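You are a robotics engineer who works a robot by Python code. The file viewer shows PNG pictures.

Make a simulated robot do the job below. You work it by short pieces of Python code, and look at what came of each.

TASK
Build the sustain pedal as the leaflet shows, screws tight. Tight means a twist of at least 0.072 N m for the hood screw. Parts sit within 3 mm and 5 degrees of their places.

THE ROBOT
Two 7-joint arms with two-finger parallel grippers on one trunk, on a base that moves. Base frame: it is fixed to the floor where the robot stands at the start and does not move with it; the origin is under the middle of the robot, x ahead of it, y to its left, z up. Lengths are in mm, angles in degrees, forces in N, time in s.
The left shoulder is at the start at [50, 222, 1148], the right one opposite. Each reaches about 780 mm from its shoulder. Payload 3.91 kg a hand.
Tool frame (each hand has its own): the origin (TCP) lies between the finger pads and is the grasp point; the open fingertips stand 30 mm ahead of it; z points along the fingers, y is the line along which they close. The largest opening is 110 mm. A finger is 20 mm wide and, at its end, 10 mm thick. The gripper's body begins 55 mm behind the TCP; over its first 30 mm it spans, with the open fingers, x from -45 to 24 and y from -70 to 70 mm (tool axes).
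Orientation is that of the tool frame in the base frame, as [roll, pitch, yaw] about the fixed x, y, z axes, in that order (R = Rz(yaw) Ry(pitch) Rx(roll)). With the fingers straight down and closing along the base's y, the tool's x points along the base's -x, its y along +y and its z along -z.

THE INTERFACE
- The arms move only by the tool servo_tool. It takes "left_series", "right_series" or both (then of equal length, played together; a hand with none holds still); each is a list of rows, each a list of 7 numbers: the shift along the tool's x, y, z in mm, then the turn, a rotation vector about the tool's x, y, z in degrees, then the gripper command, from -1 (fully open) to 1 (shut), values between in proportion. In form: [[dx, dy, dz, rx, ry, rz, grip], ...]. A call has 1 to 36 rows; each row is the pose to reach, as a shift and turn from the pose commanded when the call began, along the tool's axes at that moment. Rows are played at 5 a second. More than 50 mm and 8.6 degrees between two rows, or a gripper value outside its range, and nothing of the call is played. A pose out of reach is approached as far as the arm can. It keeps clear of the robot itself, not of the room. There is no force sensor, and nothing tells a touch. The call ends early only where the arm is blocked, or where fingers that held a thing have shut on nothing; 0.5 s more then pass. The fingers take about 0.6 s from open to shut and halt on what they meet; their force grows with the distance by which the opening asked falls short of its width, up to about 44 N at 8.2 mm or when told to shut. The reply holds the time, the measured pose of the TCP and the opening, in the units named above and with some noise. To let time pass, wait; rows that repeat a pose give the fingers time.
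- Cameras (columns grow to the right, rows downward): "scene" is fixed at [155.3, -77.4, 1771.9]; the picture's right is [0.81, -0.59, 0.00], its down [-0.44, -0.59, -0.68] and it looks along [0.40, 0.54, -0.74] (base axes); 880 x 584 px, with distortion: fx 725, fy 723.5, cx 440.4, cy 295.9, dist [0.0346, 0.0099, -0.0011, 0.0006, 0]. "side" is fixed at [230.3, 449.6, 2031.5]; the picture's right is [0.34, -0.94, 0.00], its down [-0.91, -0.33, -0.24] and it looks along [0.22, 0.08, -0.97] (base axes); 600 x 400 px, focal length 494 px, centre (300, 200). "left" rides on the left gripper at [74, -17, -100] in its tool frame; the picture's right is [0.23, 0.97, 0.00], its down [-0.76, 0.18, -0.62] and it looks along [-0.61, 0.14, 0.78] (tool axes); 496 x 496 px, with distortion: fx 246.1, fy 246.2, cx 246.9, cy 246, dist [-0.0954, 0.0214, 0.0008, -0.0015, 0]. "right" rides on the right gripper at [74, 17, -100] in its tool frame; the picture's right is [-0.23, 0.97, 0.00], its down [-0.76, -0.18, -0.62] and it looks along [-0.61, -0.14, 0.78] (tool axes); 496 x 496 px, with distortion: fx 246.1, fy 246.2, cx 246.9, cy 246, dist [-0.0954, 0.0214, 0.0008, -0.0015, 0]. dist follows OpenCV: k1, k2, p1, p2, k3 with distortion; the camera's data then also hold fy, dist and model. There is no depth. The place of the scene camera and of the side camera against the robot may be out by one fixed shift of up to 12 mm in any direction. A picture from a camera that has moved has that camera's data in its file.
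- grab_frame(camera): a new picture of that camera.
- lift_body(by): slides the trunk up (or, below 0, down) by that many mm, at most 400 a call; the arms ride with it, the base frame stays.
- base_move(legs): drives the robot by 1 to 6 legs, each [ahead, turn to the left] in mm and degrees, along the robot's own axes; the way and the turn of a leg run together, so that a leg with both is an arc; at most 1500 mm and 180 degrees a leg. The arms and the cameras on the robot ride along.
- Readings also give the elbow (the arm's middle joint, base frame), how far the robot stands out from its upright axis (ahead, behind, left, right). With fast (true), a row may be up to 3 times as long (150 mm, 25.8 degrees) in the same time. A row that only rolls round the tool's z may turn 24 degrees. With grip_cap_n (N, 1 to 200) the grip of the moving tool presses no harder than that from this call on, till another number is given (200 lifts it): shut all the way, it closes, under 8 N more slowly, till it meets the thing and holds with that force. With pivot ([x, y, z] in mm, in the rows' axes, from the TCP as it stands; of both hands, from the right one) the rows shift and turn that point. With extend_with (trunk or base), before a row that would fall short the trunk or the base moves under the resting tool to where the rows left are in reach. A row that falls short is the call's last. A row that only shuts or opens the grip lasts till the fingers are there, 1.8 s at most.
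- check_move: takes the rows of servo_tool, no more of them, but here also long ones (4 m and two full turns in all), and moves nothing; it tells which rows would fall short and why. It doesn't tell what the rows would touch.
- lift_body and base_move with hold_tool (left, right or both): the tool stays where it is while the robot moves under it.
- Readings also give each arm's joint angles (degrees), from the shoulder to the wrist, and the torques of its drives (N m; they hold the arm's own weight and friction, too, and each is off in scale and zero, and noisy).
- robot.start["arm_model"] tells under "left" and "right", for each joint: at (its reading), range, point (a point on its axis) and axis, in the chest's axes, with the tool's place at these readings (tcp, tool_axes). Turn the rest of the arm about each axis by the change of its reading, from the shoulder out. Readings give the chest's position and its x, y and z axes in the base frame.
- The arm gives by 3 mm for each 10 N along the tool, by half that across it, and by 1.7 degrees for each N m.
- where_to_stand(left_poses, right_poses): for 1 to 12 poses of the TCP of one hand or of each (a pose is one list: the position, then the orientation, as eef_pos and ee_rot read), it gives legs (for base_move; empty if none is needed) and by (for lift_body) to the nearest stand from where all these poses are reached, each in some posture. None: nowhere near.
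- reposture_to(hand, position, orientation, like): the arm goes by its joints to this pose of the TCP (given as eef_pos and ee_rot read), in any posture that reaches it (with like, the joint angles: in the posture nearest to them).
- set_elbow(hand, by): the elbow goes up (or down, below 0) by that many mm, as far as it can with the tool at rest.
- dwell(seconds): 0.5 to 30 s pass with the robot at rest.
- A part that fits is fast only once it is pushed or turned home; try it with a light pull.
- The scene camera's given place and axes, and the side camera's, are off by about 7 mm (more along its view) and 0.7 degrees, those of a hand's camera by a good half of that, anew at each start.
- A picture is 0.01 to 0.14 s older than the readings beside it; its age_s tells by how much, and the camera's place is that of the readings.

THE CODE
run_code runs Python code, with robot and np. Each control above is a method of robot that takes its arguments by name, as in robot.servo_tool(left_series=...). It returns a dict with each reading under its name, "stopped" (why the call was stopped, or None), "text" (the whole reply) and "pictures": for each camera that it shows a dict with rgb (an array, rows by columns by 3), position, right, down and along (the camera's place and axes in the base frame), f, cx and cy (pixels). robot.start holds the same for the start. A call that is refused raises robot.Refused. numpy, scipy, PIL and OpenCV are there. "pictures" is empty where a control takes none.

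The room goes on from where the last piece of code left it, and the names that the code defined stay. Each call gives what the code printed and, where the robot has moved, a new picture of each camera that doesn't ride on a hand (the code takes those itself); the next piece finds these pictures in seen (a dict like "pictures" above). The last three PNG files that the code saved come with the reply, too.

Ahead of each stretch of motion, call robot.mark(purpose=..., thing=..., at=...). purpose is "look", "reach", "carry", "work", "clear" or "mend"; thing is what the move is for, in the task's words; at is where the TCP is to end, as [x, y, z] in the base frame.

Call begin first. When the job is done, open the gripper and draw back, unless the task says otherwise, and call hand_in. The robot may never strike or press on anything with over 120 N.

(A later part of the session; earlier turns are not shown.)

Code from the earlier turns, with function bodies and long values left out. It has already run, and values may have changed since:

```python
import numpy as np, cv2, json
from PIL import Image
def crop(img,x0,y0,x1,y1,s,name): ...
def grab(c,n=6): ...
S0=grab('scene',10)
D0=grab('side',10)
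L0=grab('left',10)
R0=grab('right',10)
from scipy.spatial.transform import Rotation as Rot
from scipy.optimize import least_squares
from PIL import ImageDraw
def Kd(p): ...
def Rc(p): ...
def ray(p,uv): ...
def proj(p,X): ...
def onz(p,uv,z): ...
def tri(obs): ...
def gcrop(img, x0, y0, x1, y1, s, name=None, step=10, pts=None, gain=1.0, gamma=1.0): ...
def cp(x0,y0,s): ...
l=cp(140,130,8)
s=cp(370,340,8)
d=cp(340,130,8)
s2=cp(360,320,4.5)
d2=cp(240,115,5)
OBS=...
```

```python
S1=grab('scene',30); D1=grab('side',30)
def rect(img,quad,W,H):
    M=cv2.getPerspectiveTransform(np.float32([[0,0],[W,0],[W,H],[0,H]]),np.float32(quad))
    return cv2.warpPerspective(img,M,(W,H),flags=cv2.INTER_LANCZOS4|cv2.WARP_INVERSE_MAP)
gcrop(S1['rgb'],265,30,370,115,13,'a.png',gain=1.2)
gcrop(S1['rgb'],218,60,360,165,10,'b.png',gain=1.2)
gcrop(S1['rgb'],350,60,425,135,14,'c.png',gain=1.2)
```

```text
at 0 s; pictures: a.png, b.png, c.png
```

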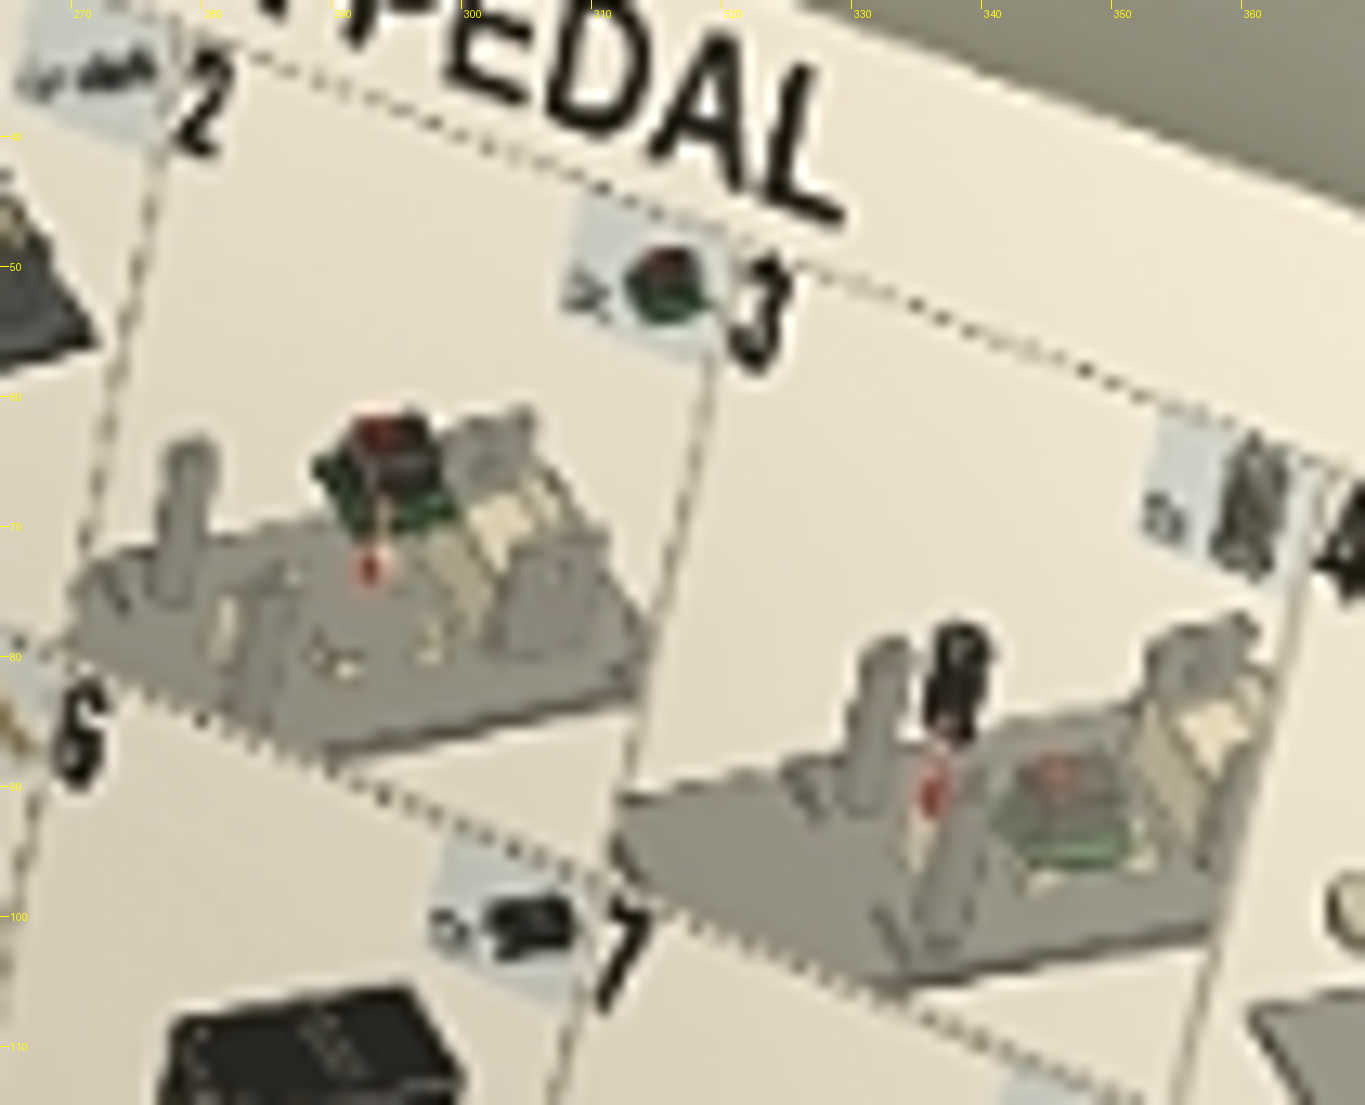

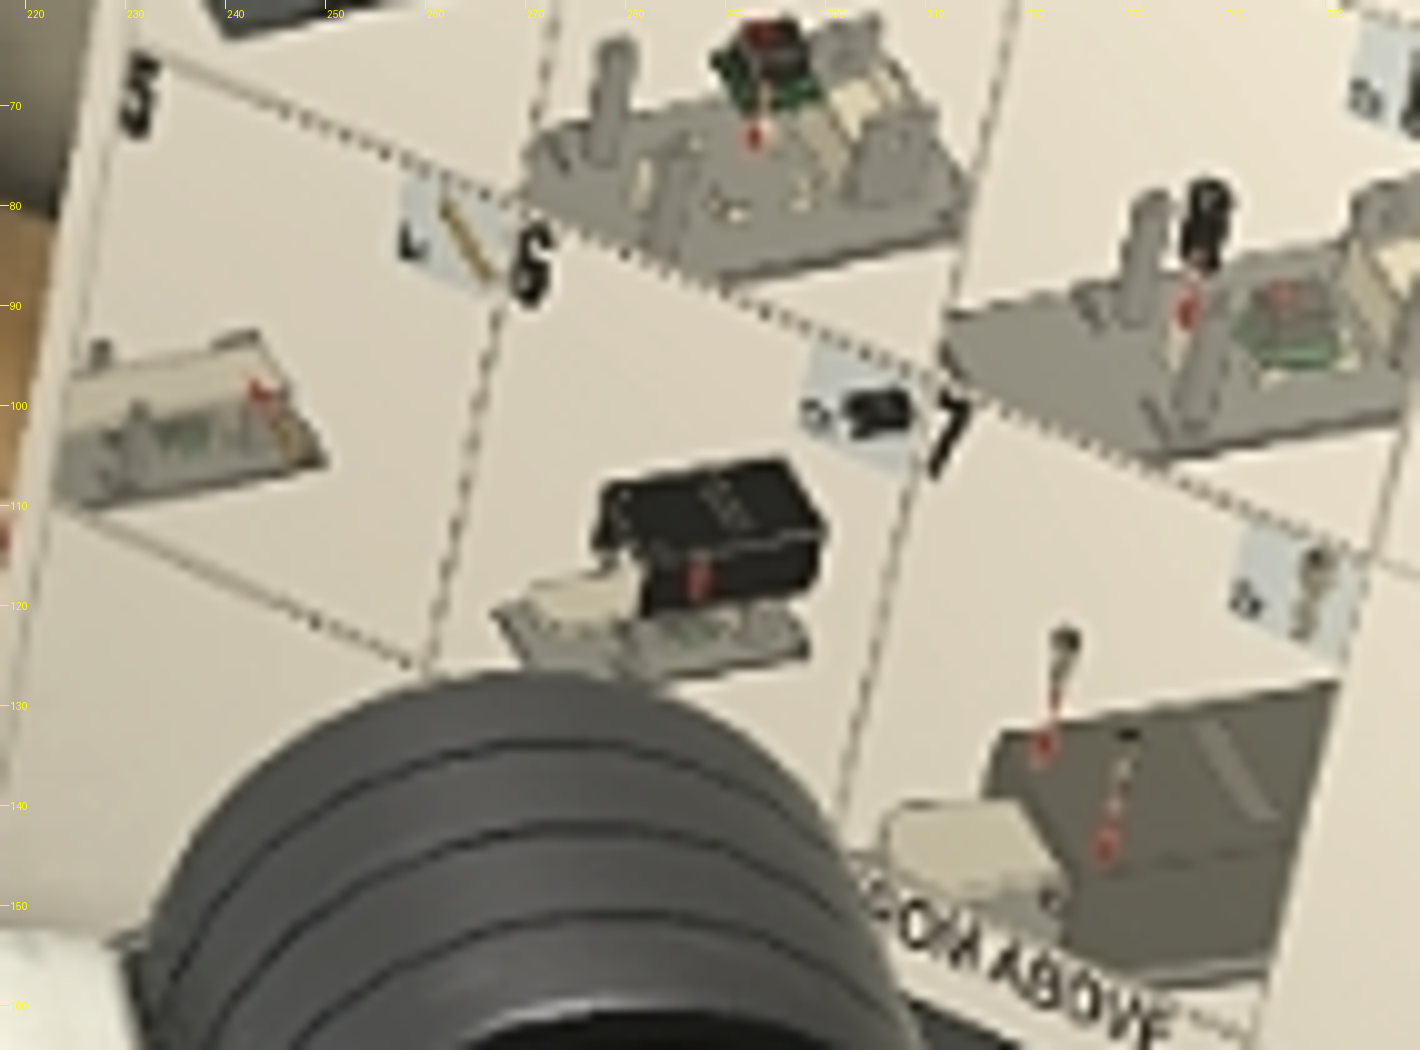

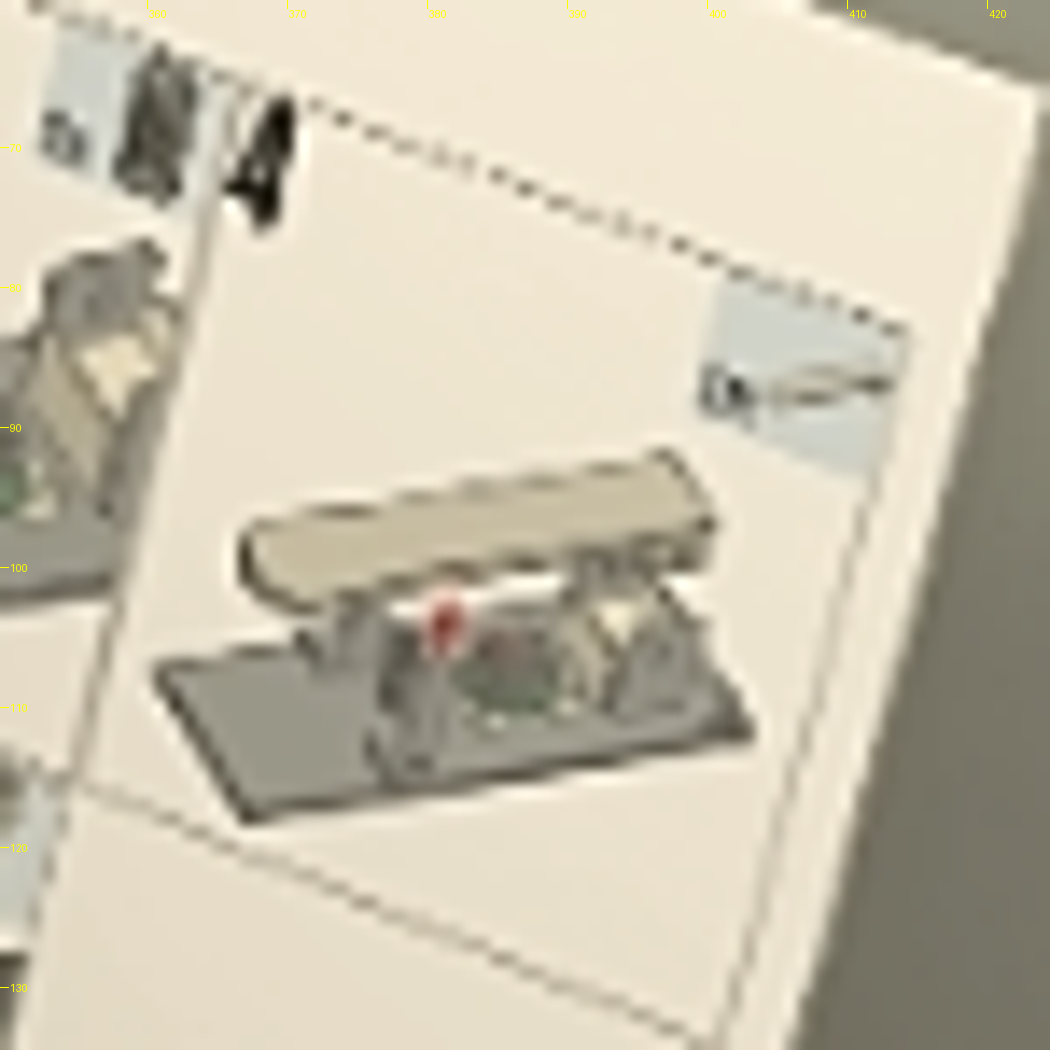

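```python
gcrop(D1['rgb'],280,250,600,400,4,'a.png',gain=1.3,gamma=.8,step=20)
gcrop(R0['rgb'],100,0,496,300,3,'b.png',gain=1.3,gamma=.8,step=20)
for z in (0,100,200):
    print(z,onz(D1,[[380,372],[415,376],[395,385]],z),onz(R0,[[165,42],[187,34],[265,10]],z))
ps=np.array([robot.grab_frame(camera='left')['pictures']['left']['position'] for i in range(8)]); print(ps)
al=np.array([robot.grab_frame(camera='left')['pictures']['left']['along'] for i in range(5)]); print(al*1000)
```

```text
0 [[157.08  91.06   0.  ]
 [189.6  -41.42   0.  ]
 [131.43  21.82  -0.  ]] [[ 125.46 -255.81    0.  ]
 [ 122.95 -159.89    0.  ]
 [ 120.99  156.91    0.  ]]
100 [[160.68 108.71 100.  ]
 [191.61 -17.25 100.  ]
 [136.3   42.88 100.  ]] [[ 136.81 -231.08  100.  ]
 [ 134.51 -142.9   100.  ]
 [ 132.71  148.33  100.  ]]
200 [[164.29 126.35 200.  ]
 [193.61   6.92 200.  ]
 [141.16  63.94 200.  ]] [[ 148.17 -206.36  200.  ]
 [ 146.07 -125.92  200.  ]
 [ 144.42  139.75  200.  ]]
[[ 264.3  381.  1294.6]
 [ 264.3  381.  1294.6]
 [ 264.3  381.  1294.6]
 [ 264.3  381.  1294.6]
 [ 264.3  381.  1294.6]
 [ 264.3  381.  1294.6]
 [ 264.3  381.  1294.6]
 [ 264.3  381.  1294.6]]
[[ 605.3  140.9 -783.4]
 [ 605.3  140.9 -783.4]
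 [ 605.3  140.9 -783.4]
 [ 605.3  140.9 -783.4]
 [ 605.3  140.9 -783.4]]
at 0 s; pictures: a.png, b.png
```

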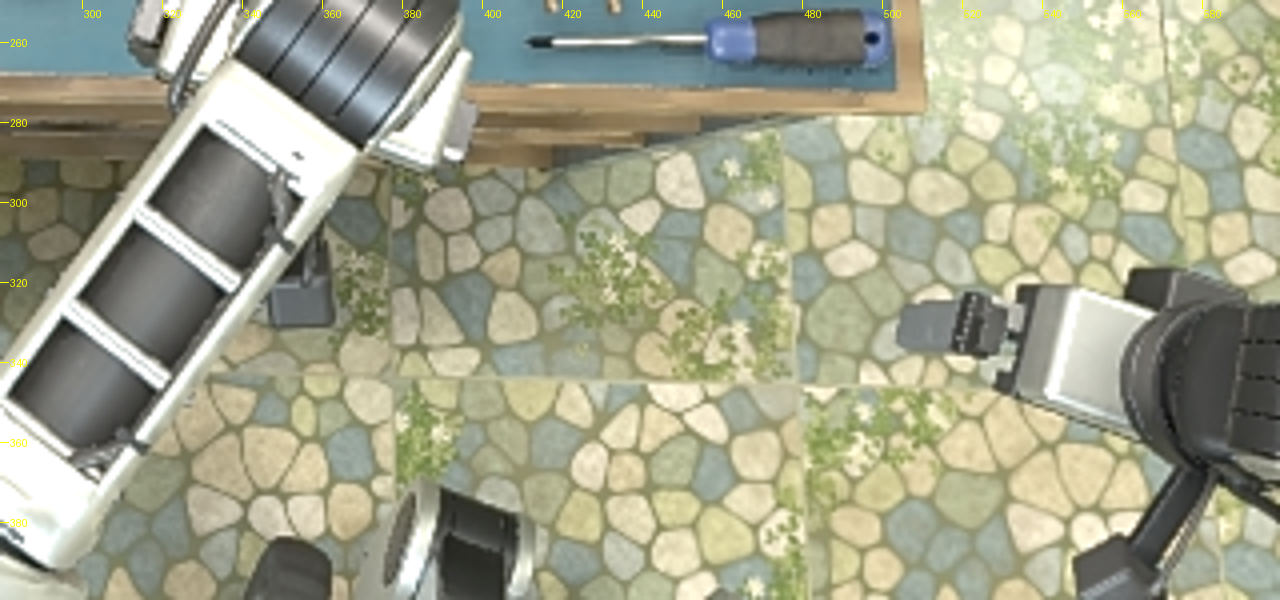

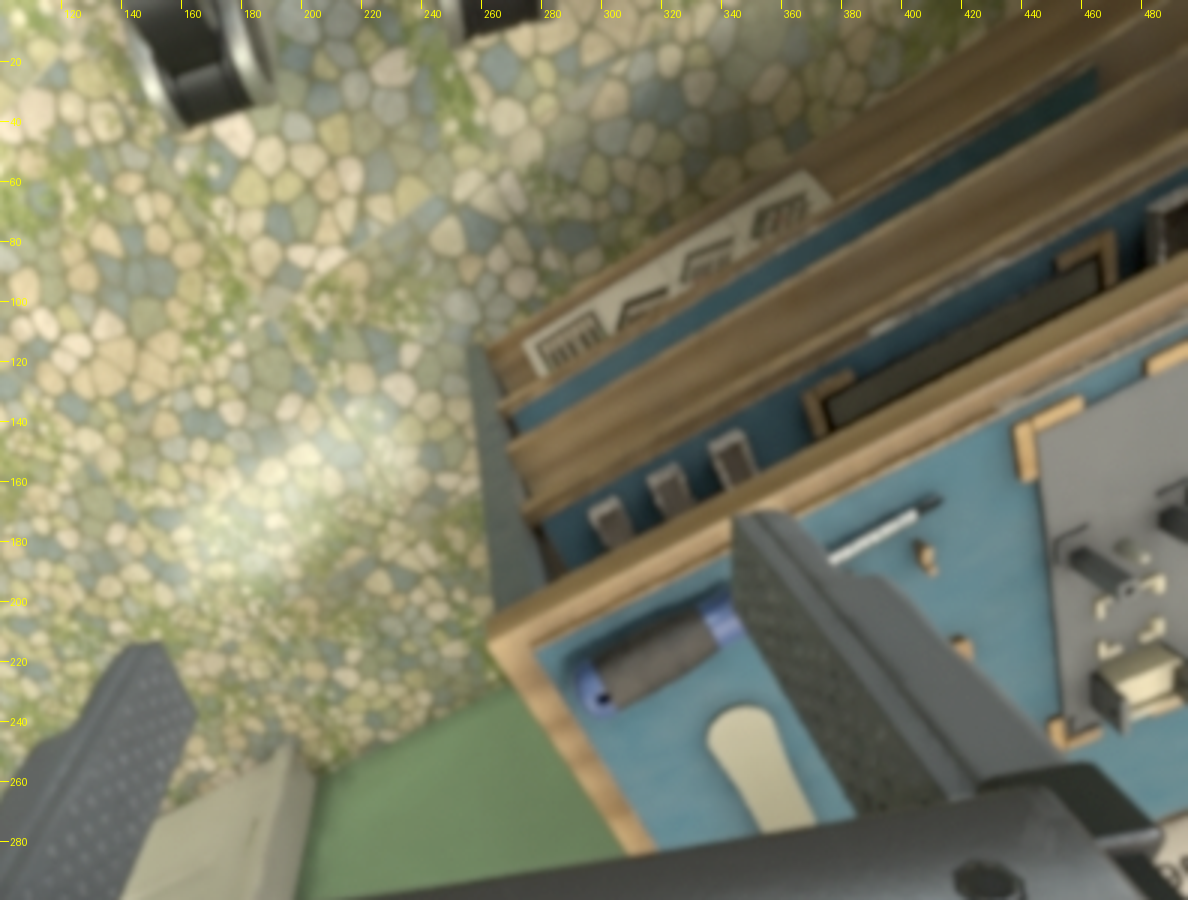

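```python
r3=cp(100,0,3); d4=cp(280,250,4)
print('knee',tri([(D0,d4(425,482)),(R0,r3(262,100))]), tri([(D0,d4(520,505)),(R0,r3(185,128))]))
print('table corner',tri([(D0,d4(927,110)),(R0,r3(487,642))]))
print('mat corner',tri([(D0,d4(896,88)),(R0,r3(535,652))]))
gcrop(S1['rgb'],230,230,450,400,6,'a.png',gain=1.4,gamma=.8)
gcrop(S1['rgb'],530,330,740,500,6,'b.png')
gcrop(L0['rgb'],280,120,400,300,7,'c.png',gain=1.4,gamma=.8)
```

```text
knee (array([153.16, -27.52,  90.87]), [array([28.3, 17.1]), array([32. , -1.9])]) (array([ 242.74,  167.87, 1276.8 ]), [array([77.1,  6.2]), array([-327.3,  262.2])])
table corner (array([491.72,  23.25, 868.72]), [array([-1.1,  0.4]), array([-0.9,  1.2])])
mat corner (array([493.76,  49.55, 886.24]), [array([-1.1,  0.4]), array([-0.9,  1.3])])
at 0 s; pictures: a.png, b.png, c.png
```

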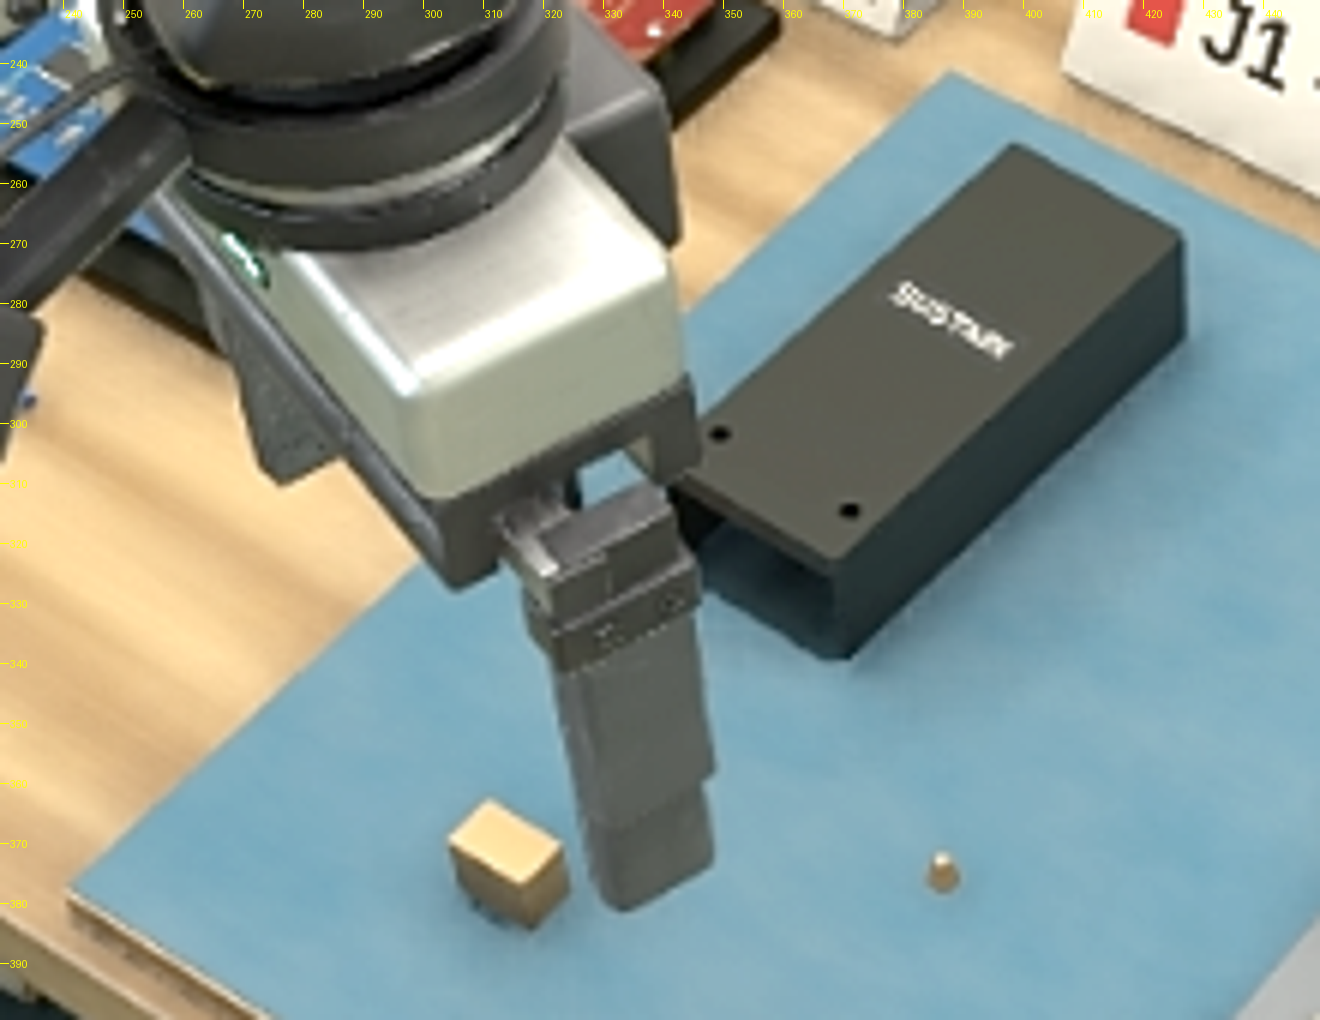

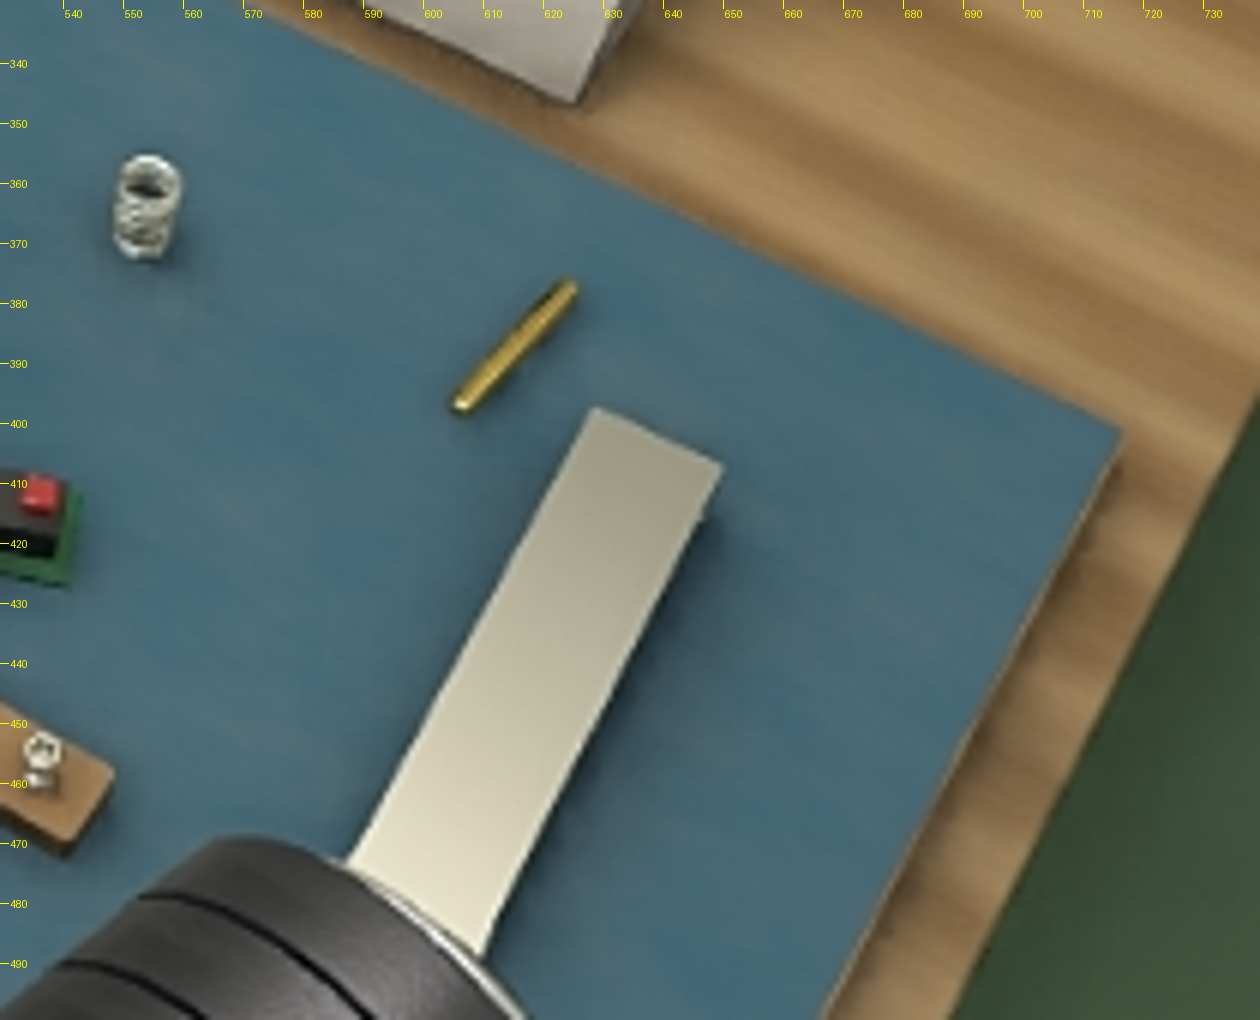

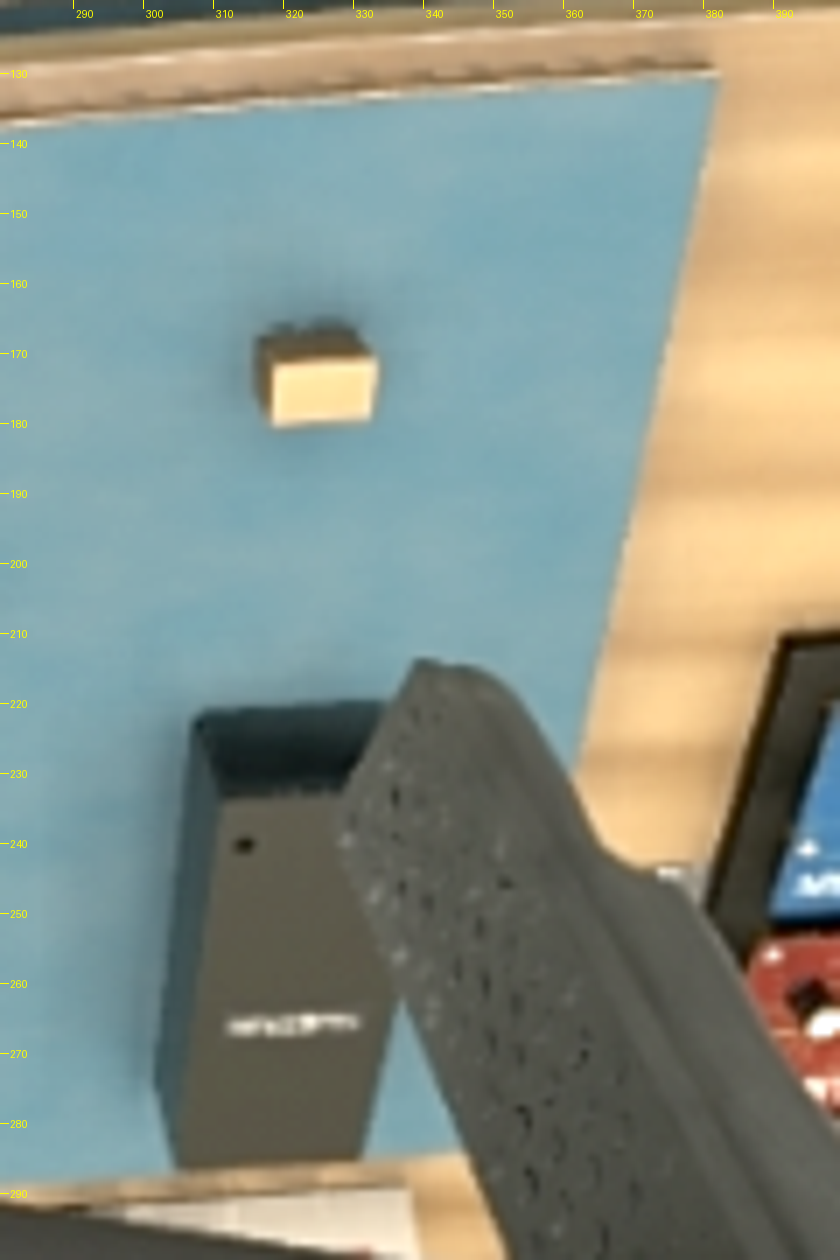

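```python
sa=cp(230,230,6); sb=cp(530,330,6); lc=cp(280,120,7)
VIEWS={'S':('scene',S1),'D':('side',D1),'L0':('left',L0),'R0':('right',R0)}
OB={
'postR':{'L0':l(428,651),'S':s(687,649),'D':d(380,776),'R0':r3(1127,590)},
'postL':{'L0':l(631,631),'S':s(473,523),'D':d(225,773)},
'jigNR':{'L0':l(256,193),'S':s(495,1228),'R0':r3(1012,424)},
'jigNL':{'L0':l(690,145),'S':s(65,945)},
'jigFR':{'L0':l(492,1046),'S':s(1222,268),'D':d(426,328)},
'jigFL':{'L0':l(817,1022),'S':s(820,55),'D':d(127,321)},
'cone':{'L0':l(1088,631),'S':s(136,265),'D':d2(423,504)},
'matNL':{'L0':lc(718,76),'S':sa(68,888),'D':d2(38,765)},
'matFL':{'S':sa(951,71),'D':d2(71,41)},
'matFR':{'S':sb(1126,428),'D':d2(1267,61)},
'matNR':{'D':d4(896,88),'R0':r3(535,652)},
'blkNL':{'L0':lc(377,356),'S':sa(447,841),'D':d2(209,647)},
'blkNR':{'L0':lc(273,360),'S':sa(524,884),'D':d2(265,647)},
'blkFR':{'L0':lc(272,426),'S':sa(564,841),'D':d2(265,611)},
'blkFL':{'L0':lc(372,420),'S':sa(488,799),'D':d2(210,611)},
'hoodHR0':{'L0':lc(244,845),'S':sa(850,511),'D':d2(276,369)},
'hoodHL0':{'S':sa(720,434),'D':d2(182,364)},
}
SAMEZ=[['matNL','matFL','matFR','matNR'],['jigNR','jigNL','jigFR','jigFL'],['postR','postL'],['blkNL','blkNR','blkFR','blkFL'],['hoodHR0','hoodHL0']]
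def adj(p,dl,dw=None):
    # dl: shift (cam axes) and rotvec (deg, cam axes); dw: the same in base axes
    q=dict(p); R=Rc(p); pos=p['position']+R@dl[:3]; R=R@Rot.from_rotvec(np.radians(dl[3:])).as_matrix()
    if dw is not None:
        pos=pos+dw[:3]; R=Rot.from_rotvec(np.radians(dw[3:])).as_matrix()@R
    q['position']=pos; q['right'],q['down'],q['along']=R.T
    return q
CAMS=['scene','side','left','right']
def bundle():
    names=list(OB); hv=[v for v in VIEWS if VIEWS[v][0] in('left','right')]
    X0=np.array([tri([(VIEWS[v][1],uv) for v,uv in OB[n].items()])[0] for n in names])
    def un(x):
        C=x[:24].reshape(4,6); W=x[24:24+6*len(hv)].reshape(-1,6); X=x[24+6*len(hv):].reshape(-1,3)
        V={v:adj(p,C[CAMS.index(c)],W[hv.index(v)] if v in hv else None) for v,(c,p) in VIEWS.items()}
        return C,W,X,V
    def f(x):
        C,W,X,V=un(x); r=[]
        for v in V:
            idx=[i for i,n in enumerate(names) if v in OB[n]]
            r.append(((proj(V[v],X[idx])-np.array([OB[names[i]][v] for i in idx]))/0.3).ravel())
        r.append((C[:2]/[7,7,8,.5,.5,.5]).ravel()); r.append((C[2:]/[2.2,2.2,3,.25,.25,.25]).ravel()); r.append((W/[.7,.7,.7,.05,.05,.05]).ravel())
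        for g in SAMEZ:
            z=X[[names.index(n) for n in g],2]; r.append((z-z.mean())/.1)
        return np.concatenate(r)
    sol=least_squares(f,np.r_[np.zeros(24+6*len(hv)),X0.ravel()],loss='soft_l1',f_scale=2)
    C,W,X,V=un(sol.x); print('cost',sol.cost,len(sol.fun)); print(C); print(W)
    return dict(zip(CAMS,C)),dict(zip(names,X)),V
CAL,PT,V=bundle()
a1=PT['jigFR']-PT['jigNR']+PT['jigFL']-PT['jigNL']; a2=PT['matFL']-PT['matFR']+PT['matNL']-PT['matNR']
print(np.degrees(np.arctan2(a1[1],a1[0])),np.degrees(np.arctan2(a2[1],a2[0]))-90)
TH=np.degrees(np.arctan2(a2[1],a2[0]))-90
RB=Rot.from_euler('z',TH,degrees=True).as_matrix()
toB=lambda X: np.array(X)@RB
toW=lambda X: np.array(X)@RB.T
for n in PT: print(n,PT[n],toB(PT[n]))
zm=PT['matNL'][2]
for n,o in {'spring top':(sb(149,181),d(538,197)),'pin far':(sb(574,283),d(834,80)),'pin near':(sb(456,411),d(818,238)),'lever FL':(sb(595,406),d(919,192)),'lever FR':(sb(724,467),d(1030,193)),'red':(sb(40,489),d(617,494)),'screw L':(s(1160,818),d(625,692)),'screw R':(sb(42,749),d(741,693))}.items():
    X,e=tri([(V['S'],o[0]),(V['D'],o[1])]); print(n,toB(X),e)
print('toe',toB(onz(V['D'],d(1024,818),zm+5)),'sd tip',toB(onz(V['D'],d4(527,42),zm+14)),'sd end',toB(onz(V['D'],d4(892,38),zm+14)),'table corner',toB(onz(V['D'],d4(927,110),zm-2)))
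```

```text
cost 13.891804823282238 146
[[-0.04  3.71  5.16 -0.09  0.18  0.28]
 [-4.89  1.19 -4.92 -0.08  0.01  0.05]
 [-0.38 -0.35 -3.82 -0.02  0.03 -0.01]
 [ 0.68  0.56  3.58 -0.06 -0.08  0.  ]]
[[-0.12 -0.07  0.12  0.   -0.    0.  ]
 [ 0.16  0.03 -0.1  -0.   -0.   -0.  ]]
18.692802779625534 19.004153721727732
postR [488.48 338.84 935.15] [572.19 161.3  935.15]
postL [474.18 380.32 935.15] [572.18 205.18 935.15]
jigNR [411.78 289.   896.86] [483.44 139.15 896.86]
jigNL [383.96 373.78 896.87] [484.75 228.38 896.87]
jigFR [632.86 363.93 896.88] [716.87 138.01 896.88]
jigFL [604.38 448.23 896.86] [717.4  226.99 896.86]
cone [471.32 482.84 899.45] [602.86 303.04 899.45]
matNL [297.02 609.19 891.47] [479.21 479.27 891.47]
matFL [634.97 723.78 891.47] [836.05 477.56 891.47]
matFR [827.37 163.87 891.47] [ 835.64 -114.49  891.47]
matNR [489.78  50.77 891.47] [ 479.62 -111.49  891.47]
blkNL [373.34 551.53 911.63] [532.59 399.9  911.63]
blkNR [381.34 528.28 911.64] [532.58 375.3  911.64]
blkFR [396.28 534.15 911.64] [548.61 375.99 911.64]
blkFL [388.21 557.   911.63] [548.43 400.22 911.63]
hoodHR0 [501.38 566.08 932.58] [658.39 371.96 932.58]
hoodHL0 [488.8  608.17 932.58] [660.2  415.85 932.58]
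spring top [752.61 106.35 914.49] [array([-0.,  0.]), array([ 0., -0.])]
pin far [798.12  10.58 895.42] [array([ 0.3, -0.1]), array([-0.1,  0.1])]
pin near [747.37  17.93 895.26] [array([ 0.2, -0.1]), array([-0.1,  0.1])]
lever FL [758.88 -10.08 906.46] [array([-0.,  0.]), array([ 0., -0.])]
lever FR [757.97 -42.32 909.4 ] [array([ 0.1, -0. ]), array([-0.,  0.])]
red [662.22  85.45 910.16] [array([ 0.1, -0. ]), array([-0. ,  0.1])]
screw L [602.71  85.46 910.2 ] [array([ 0.1, -0. ]), array([-0.,  0.])]
screw R [602.99  51.71 909.82] [array([ 0.1, -0.1]), array([-0.1,  0.1])]
toe [570.1  -32.91 896.47] sd tip [500.78 102.9  905.47] sd end [ 506.55 -105.86  905.47] table corner [ 467.47 -129.17  889.47]
at 0 s; pictures: none, as the robot has not moved
```

```python
# nominal hand-eye
HE={'left':(np.array([74,-17,-100.]),None),'right':(np.array([74,17,-100.]),None)}
for h,sg in (('left',1),('right',-1)):
    c=HE[h][0]; al=-c/np.linalg.norm(c)
    print(h,'aim at TCP',al*1000)
Rdown=np.diag([-1.,1,-1])
print(Rdown.T@Rc(L0)*1000); print(Rdown.T@Rc(R0)*1000)
def toolcam(h,p):
    q=dict(p); q['position']=HE[h][0]; q['right'],q['down'],q['along']=HE[h][1].T; return q
for h,sg in (('left',1),('right',-1)):
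    al=np.array([-.6065,.1415*sg,.7824]); al/=np.linalg.norm(al)
    rt=np.cross(al,[0,0,1.]); rt/=np.linalg.norm(rt); dn=np.cross(al,rt)
    HE[h]=(HE[h][0],np.c_[rt,dn,al]); print(HE[h][1]*1000)
tips=np.array([[x,y,z] for x in(10,-10) for y in(55,-55,65,-65) for z in (30,0)],float)
ims=[]
for h,p in (('left',L0),('right',R0)):
    pts=proj(toolcam(h,p),tips)
    gcrop(p['rgb'],60,150,440,330,4,'a.png' if h=='left' else 'b.png',pts=pts,gain=1.5,gamma=.8,step=20)
```

```text
left aim at TCP [-589.37  135.39  796.44]
right aim at TCP [-589.37 -135.39  796.44]
[[ 227.66 -762.72 -605.34]
 [ 973.74  178.87  140.83]
 [   0.86 -621.5   783.41]]
[[-227.31 -760.91 -607.73]
 [ 973.82 -177.49 -142.01]
 [   0.19 -624.11  781.34]]
[[ 227.2  -761.93 -606.5 ]
 [ 973.85  177.76  141.5 ]
 [  -0.   -622.78  782.39]]
[[-227.2  -761.93 -606.5 ]
 [ 973.85 -177.76 -141.5 ]
 [   0.   -622.78  782.39]]
at 0 s; pictures: a.png, b.png
```

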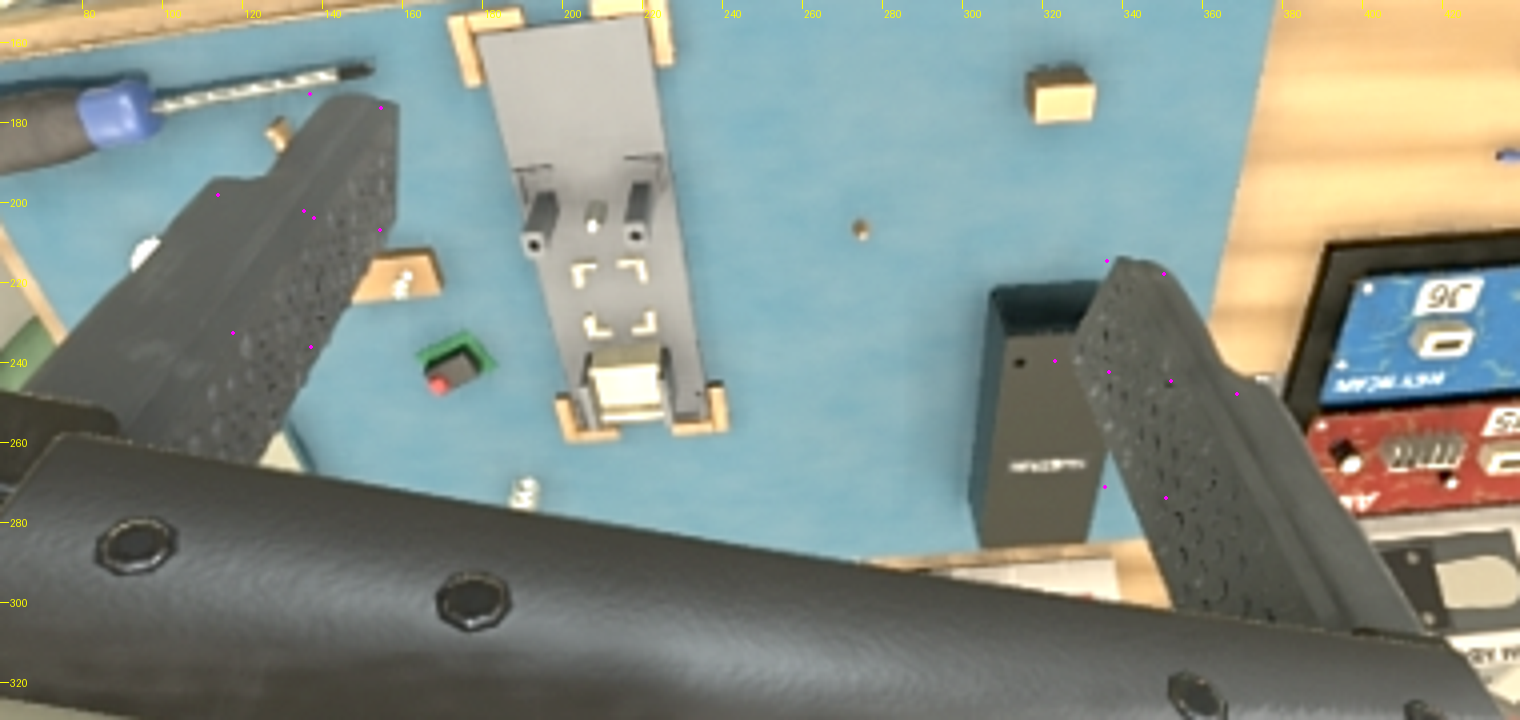

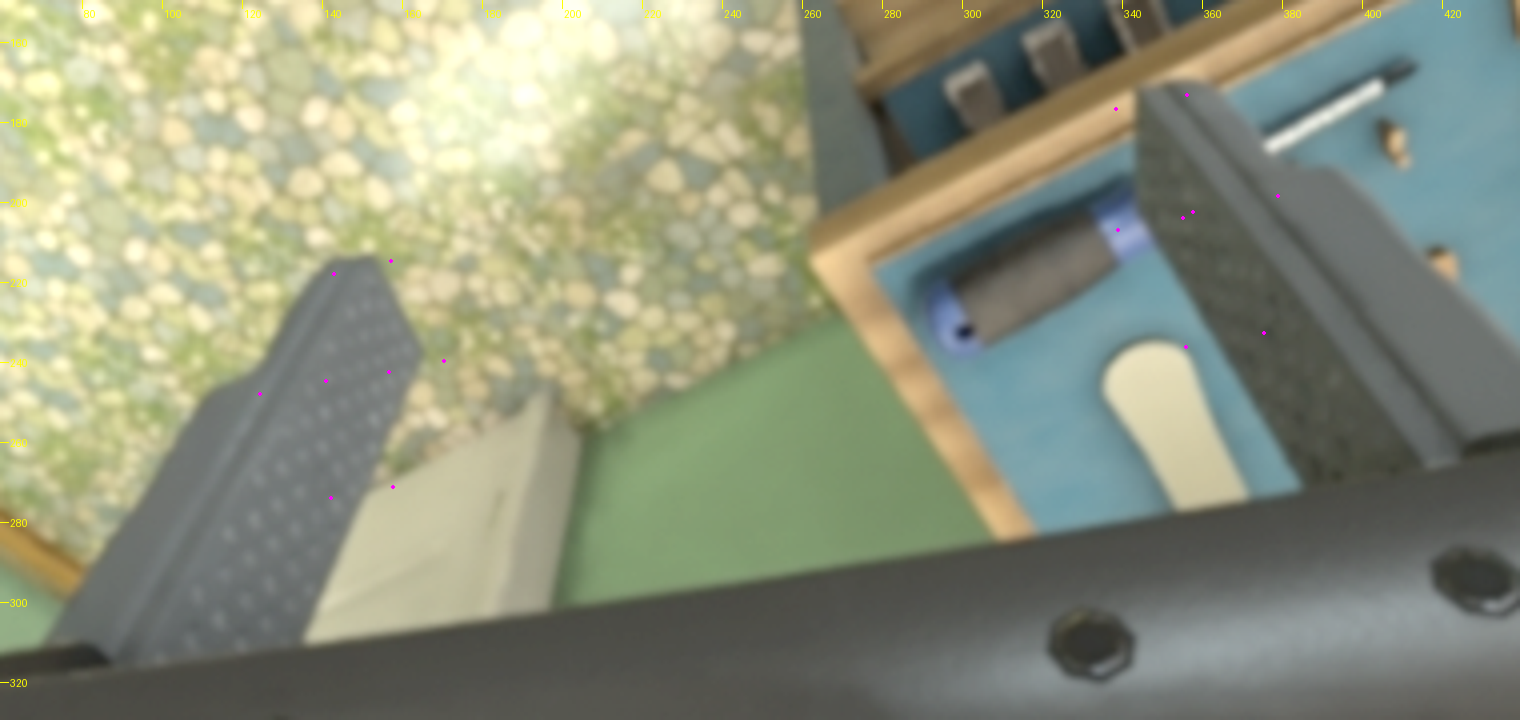

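```python
def side_by(ims,name):
    W=sum(i.width for i in ims); H=max(i.height for i in ims); o=Image.new('RGB',(W,H)); x=0
    for i in ims: o.paste(i,(x,0)); x+=i.width
    o.save(name)
side_by([gcrop(L0['rgb'],105,165,175,270,10,gain=1.5,gamma=.8),gcrop(L0['rgb'],315,205,385,310,10,gain=1.8,gamma=.8)],'a.png')
side_by([gcrop(R0['rgb'],105,205,175,310,10,gain=1.5,gamma=.8),gcrop(R0['rgb'],330,165,400,280,10,gain=1.8,gamma=.8)],'b.png')
```

```text
at 0 s; pictures: a.png, b.png
```

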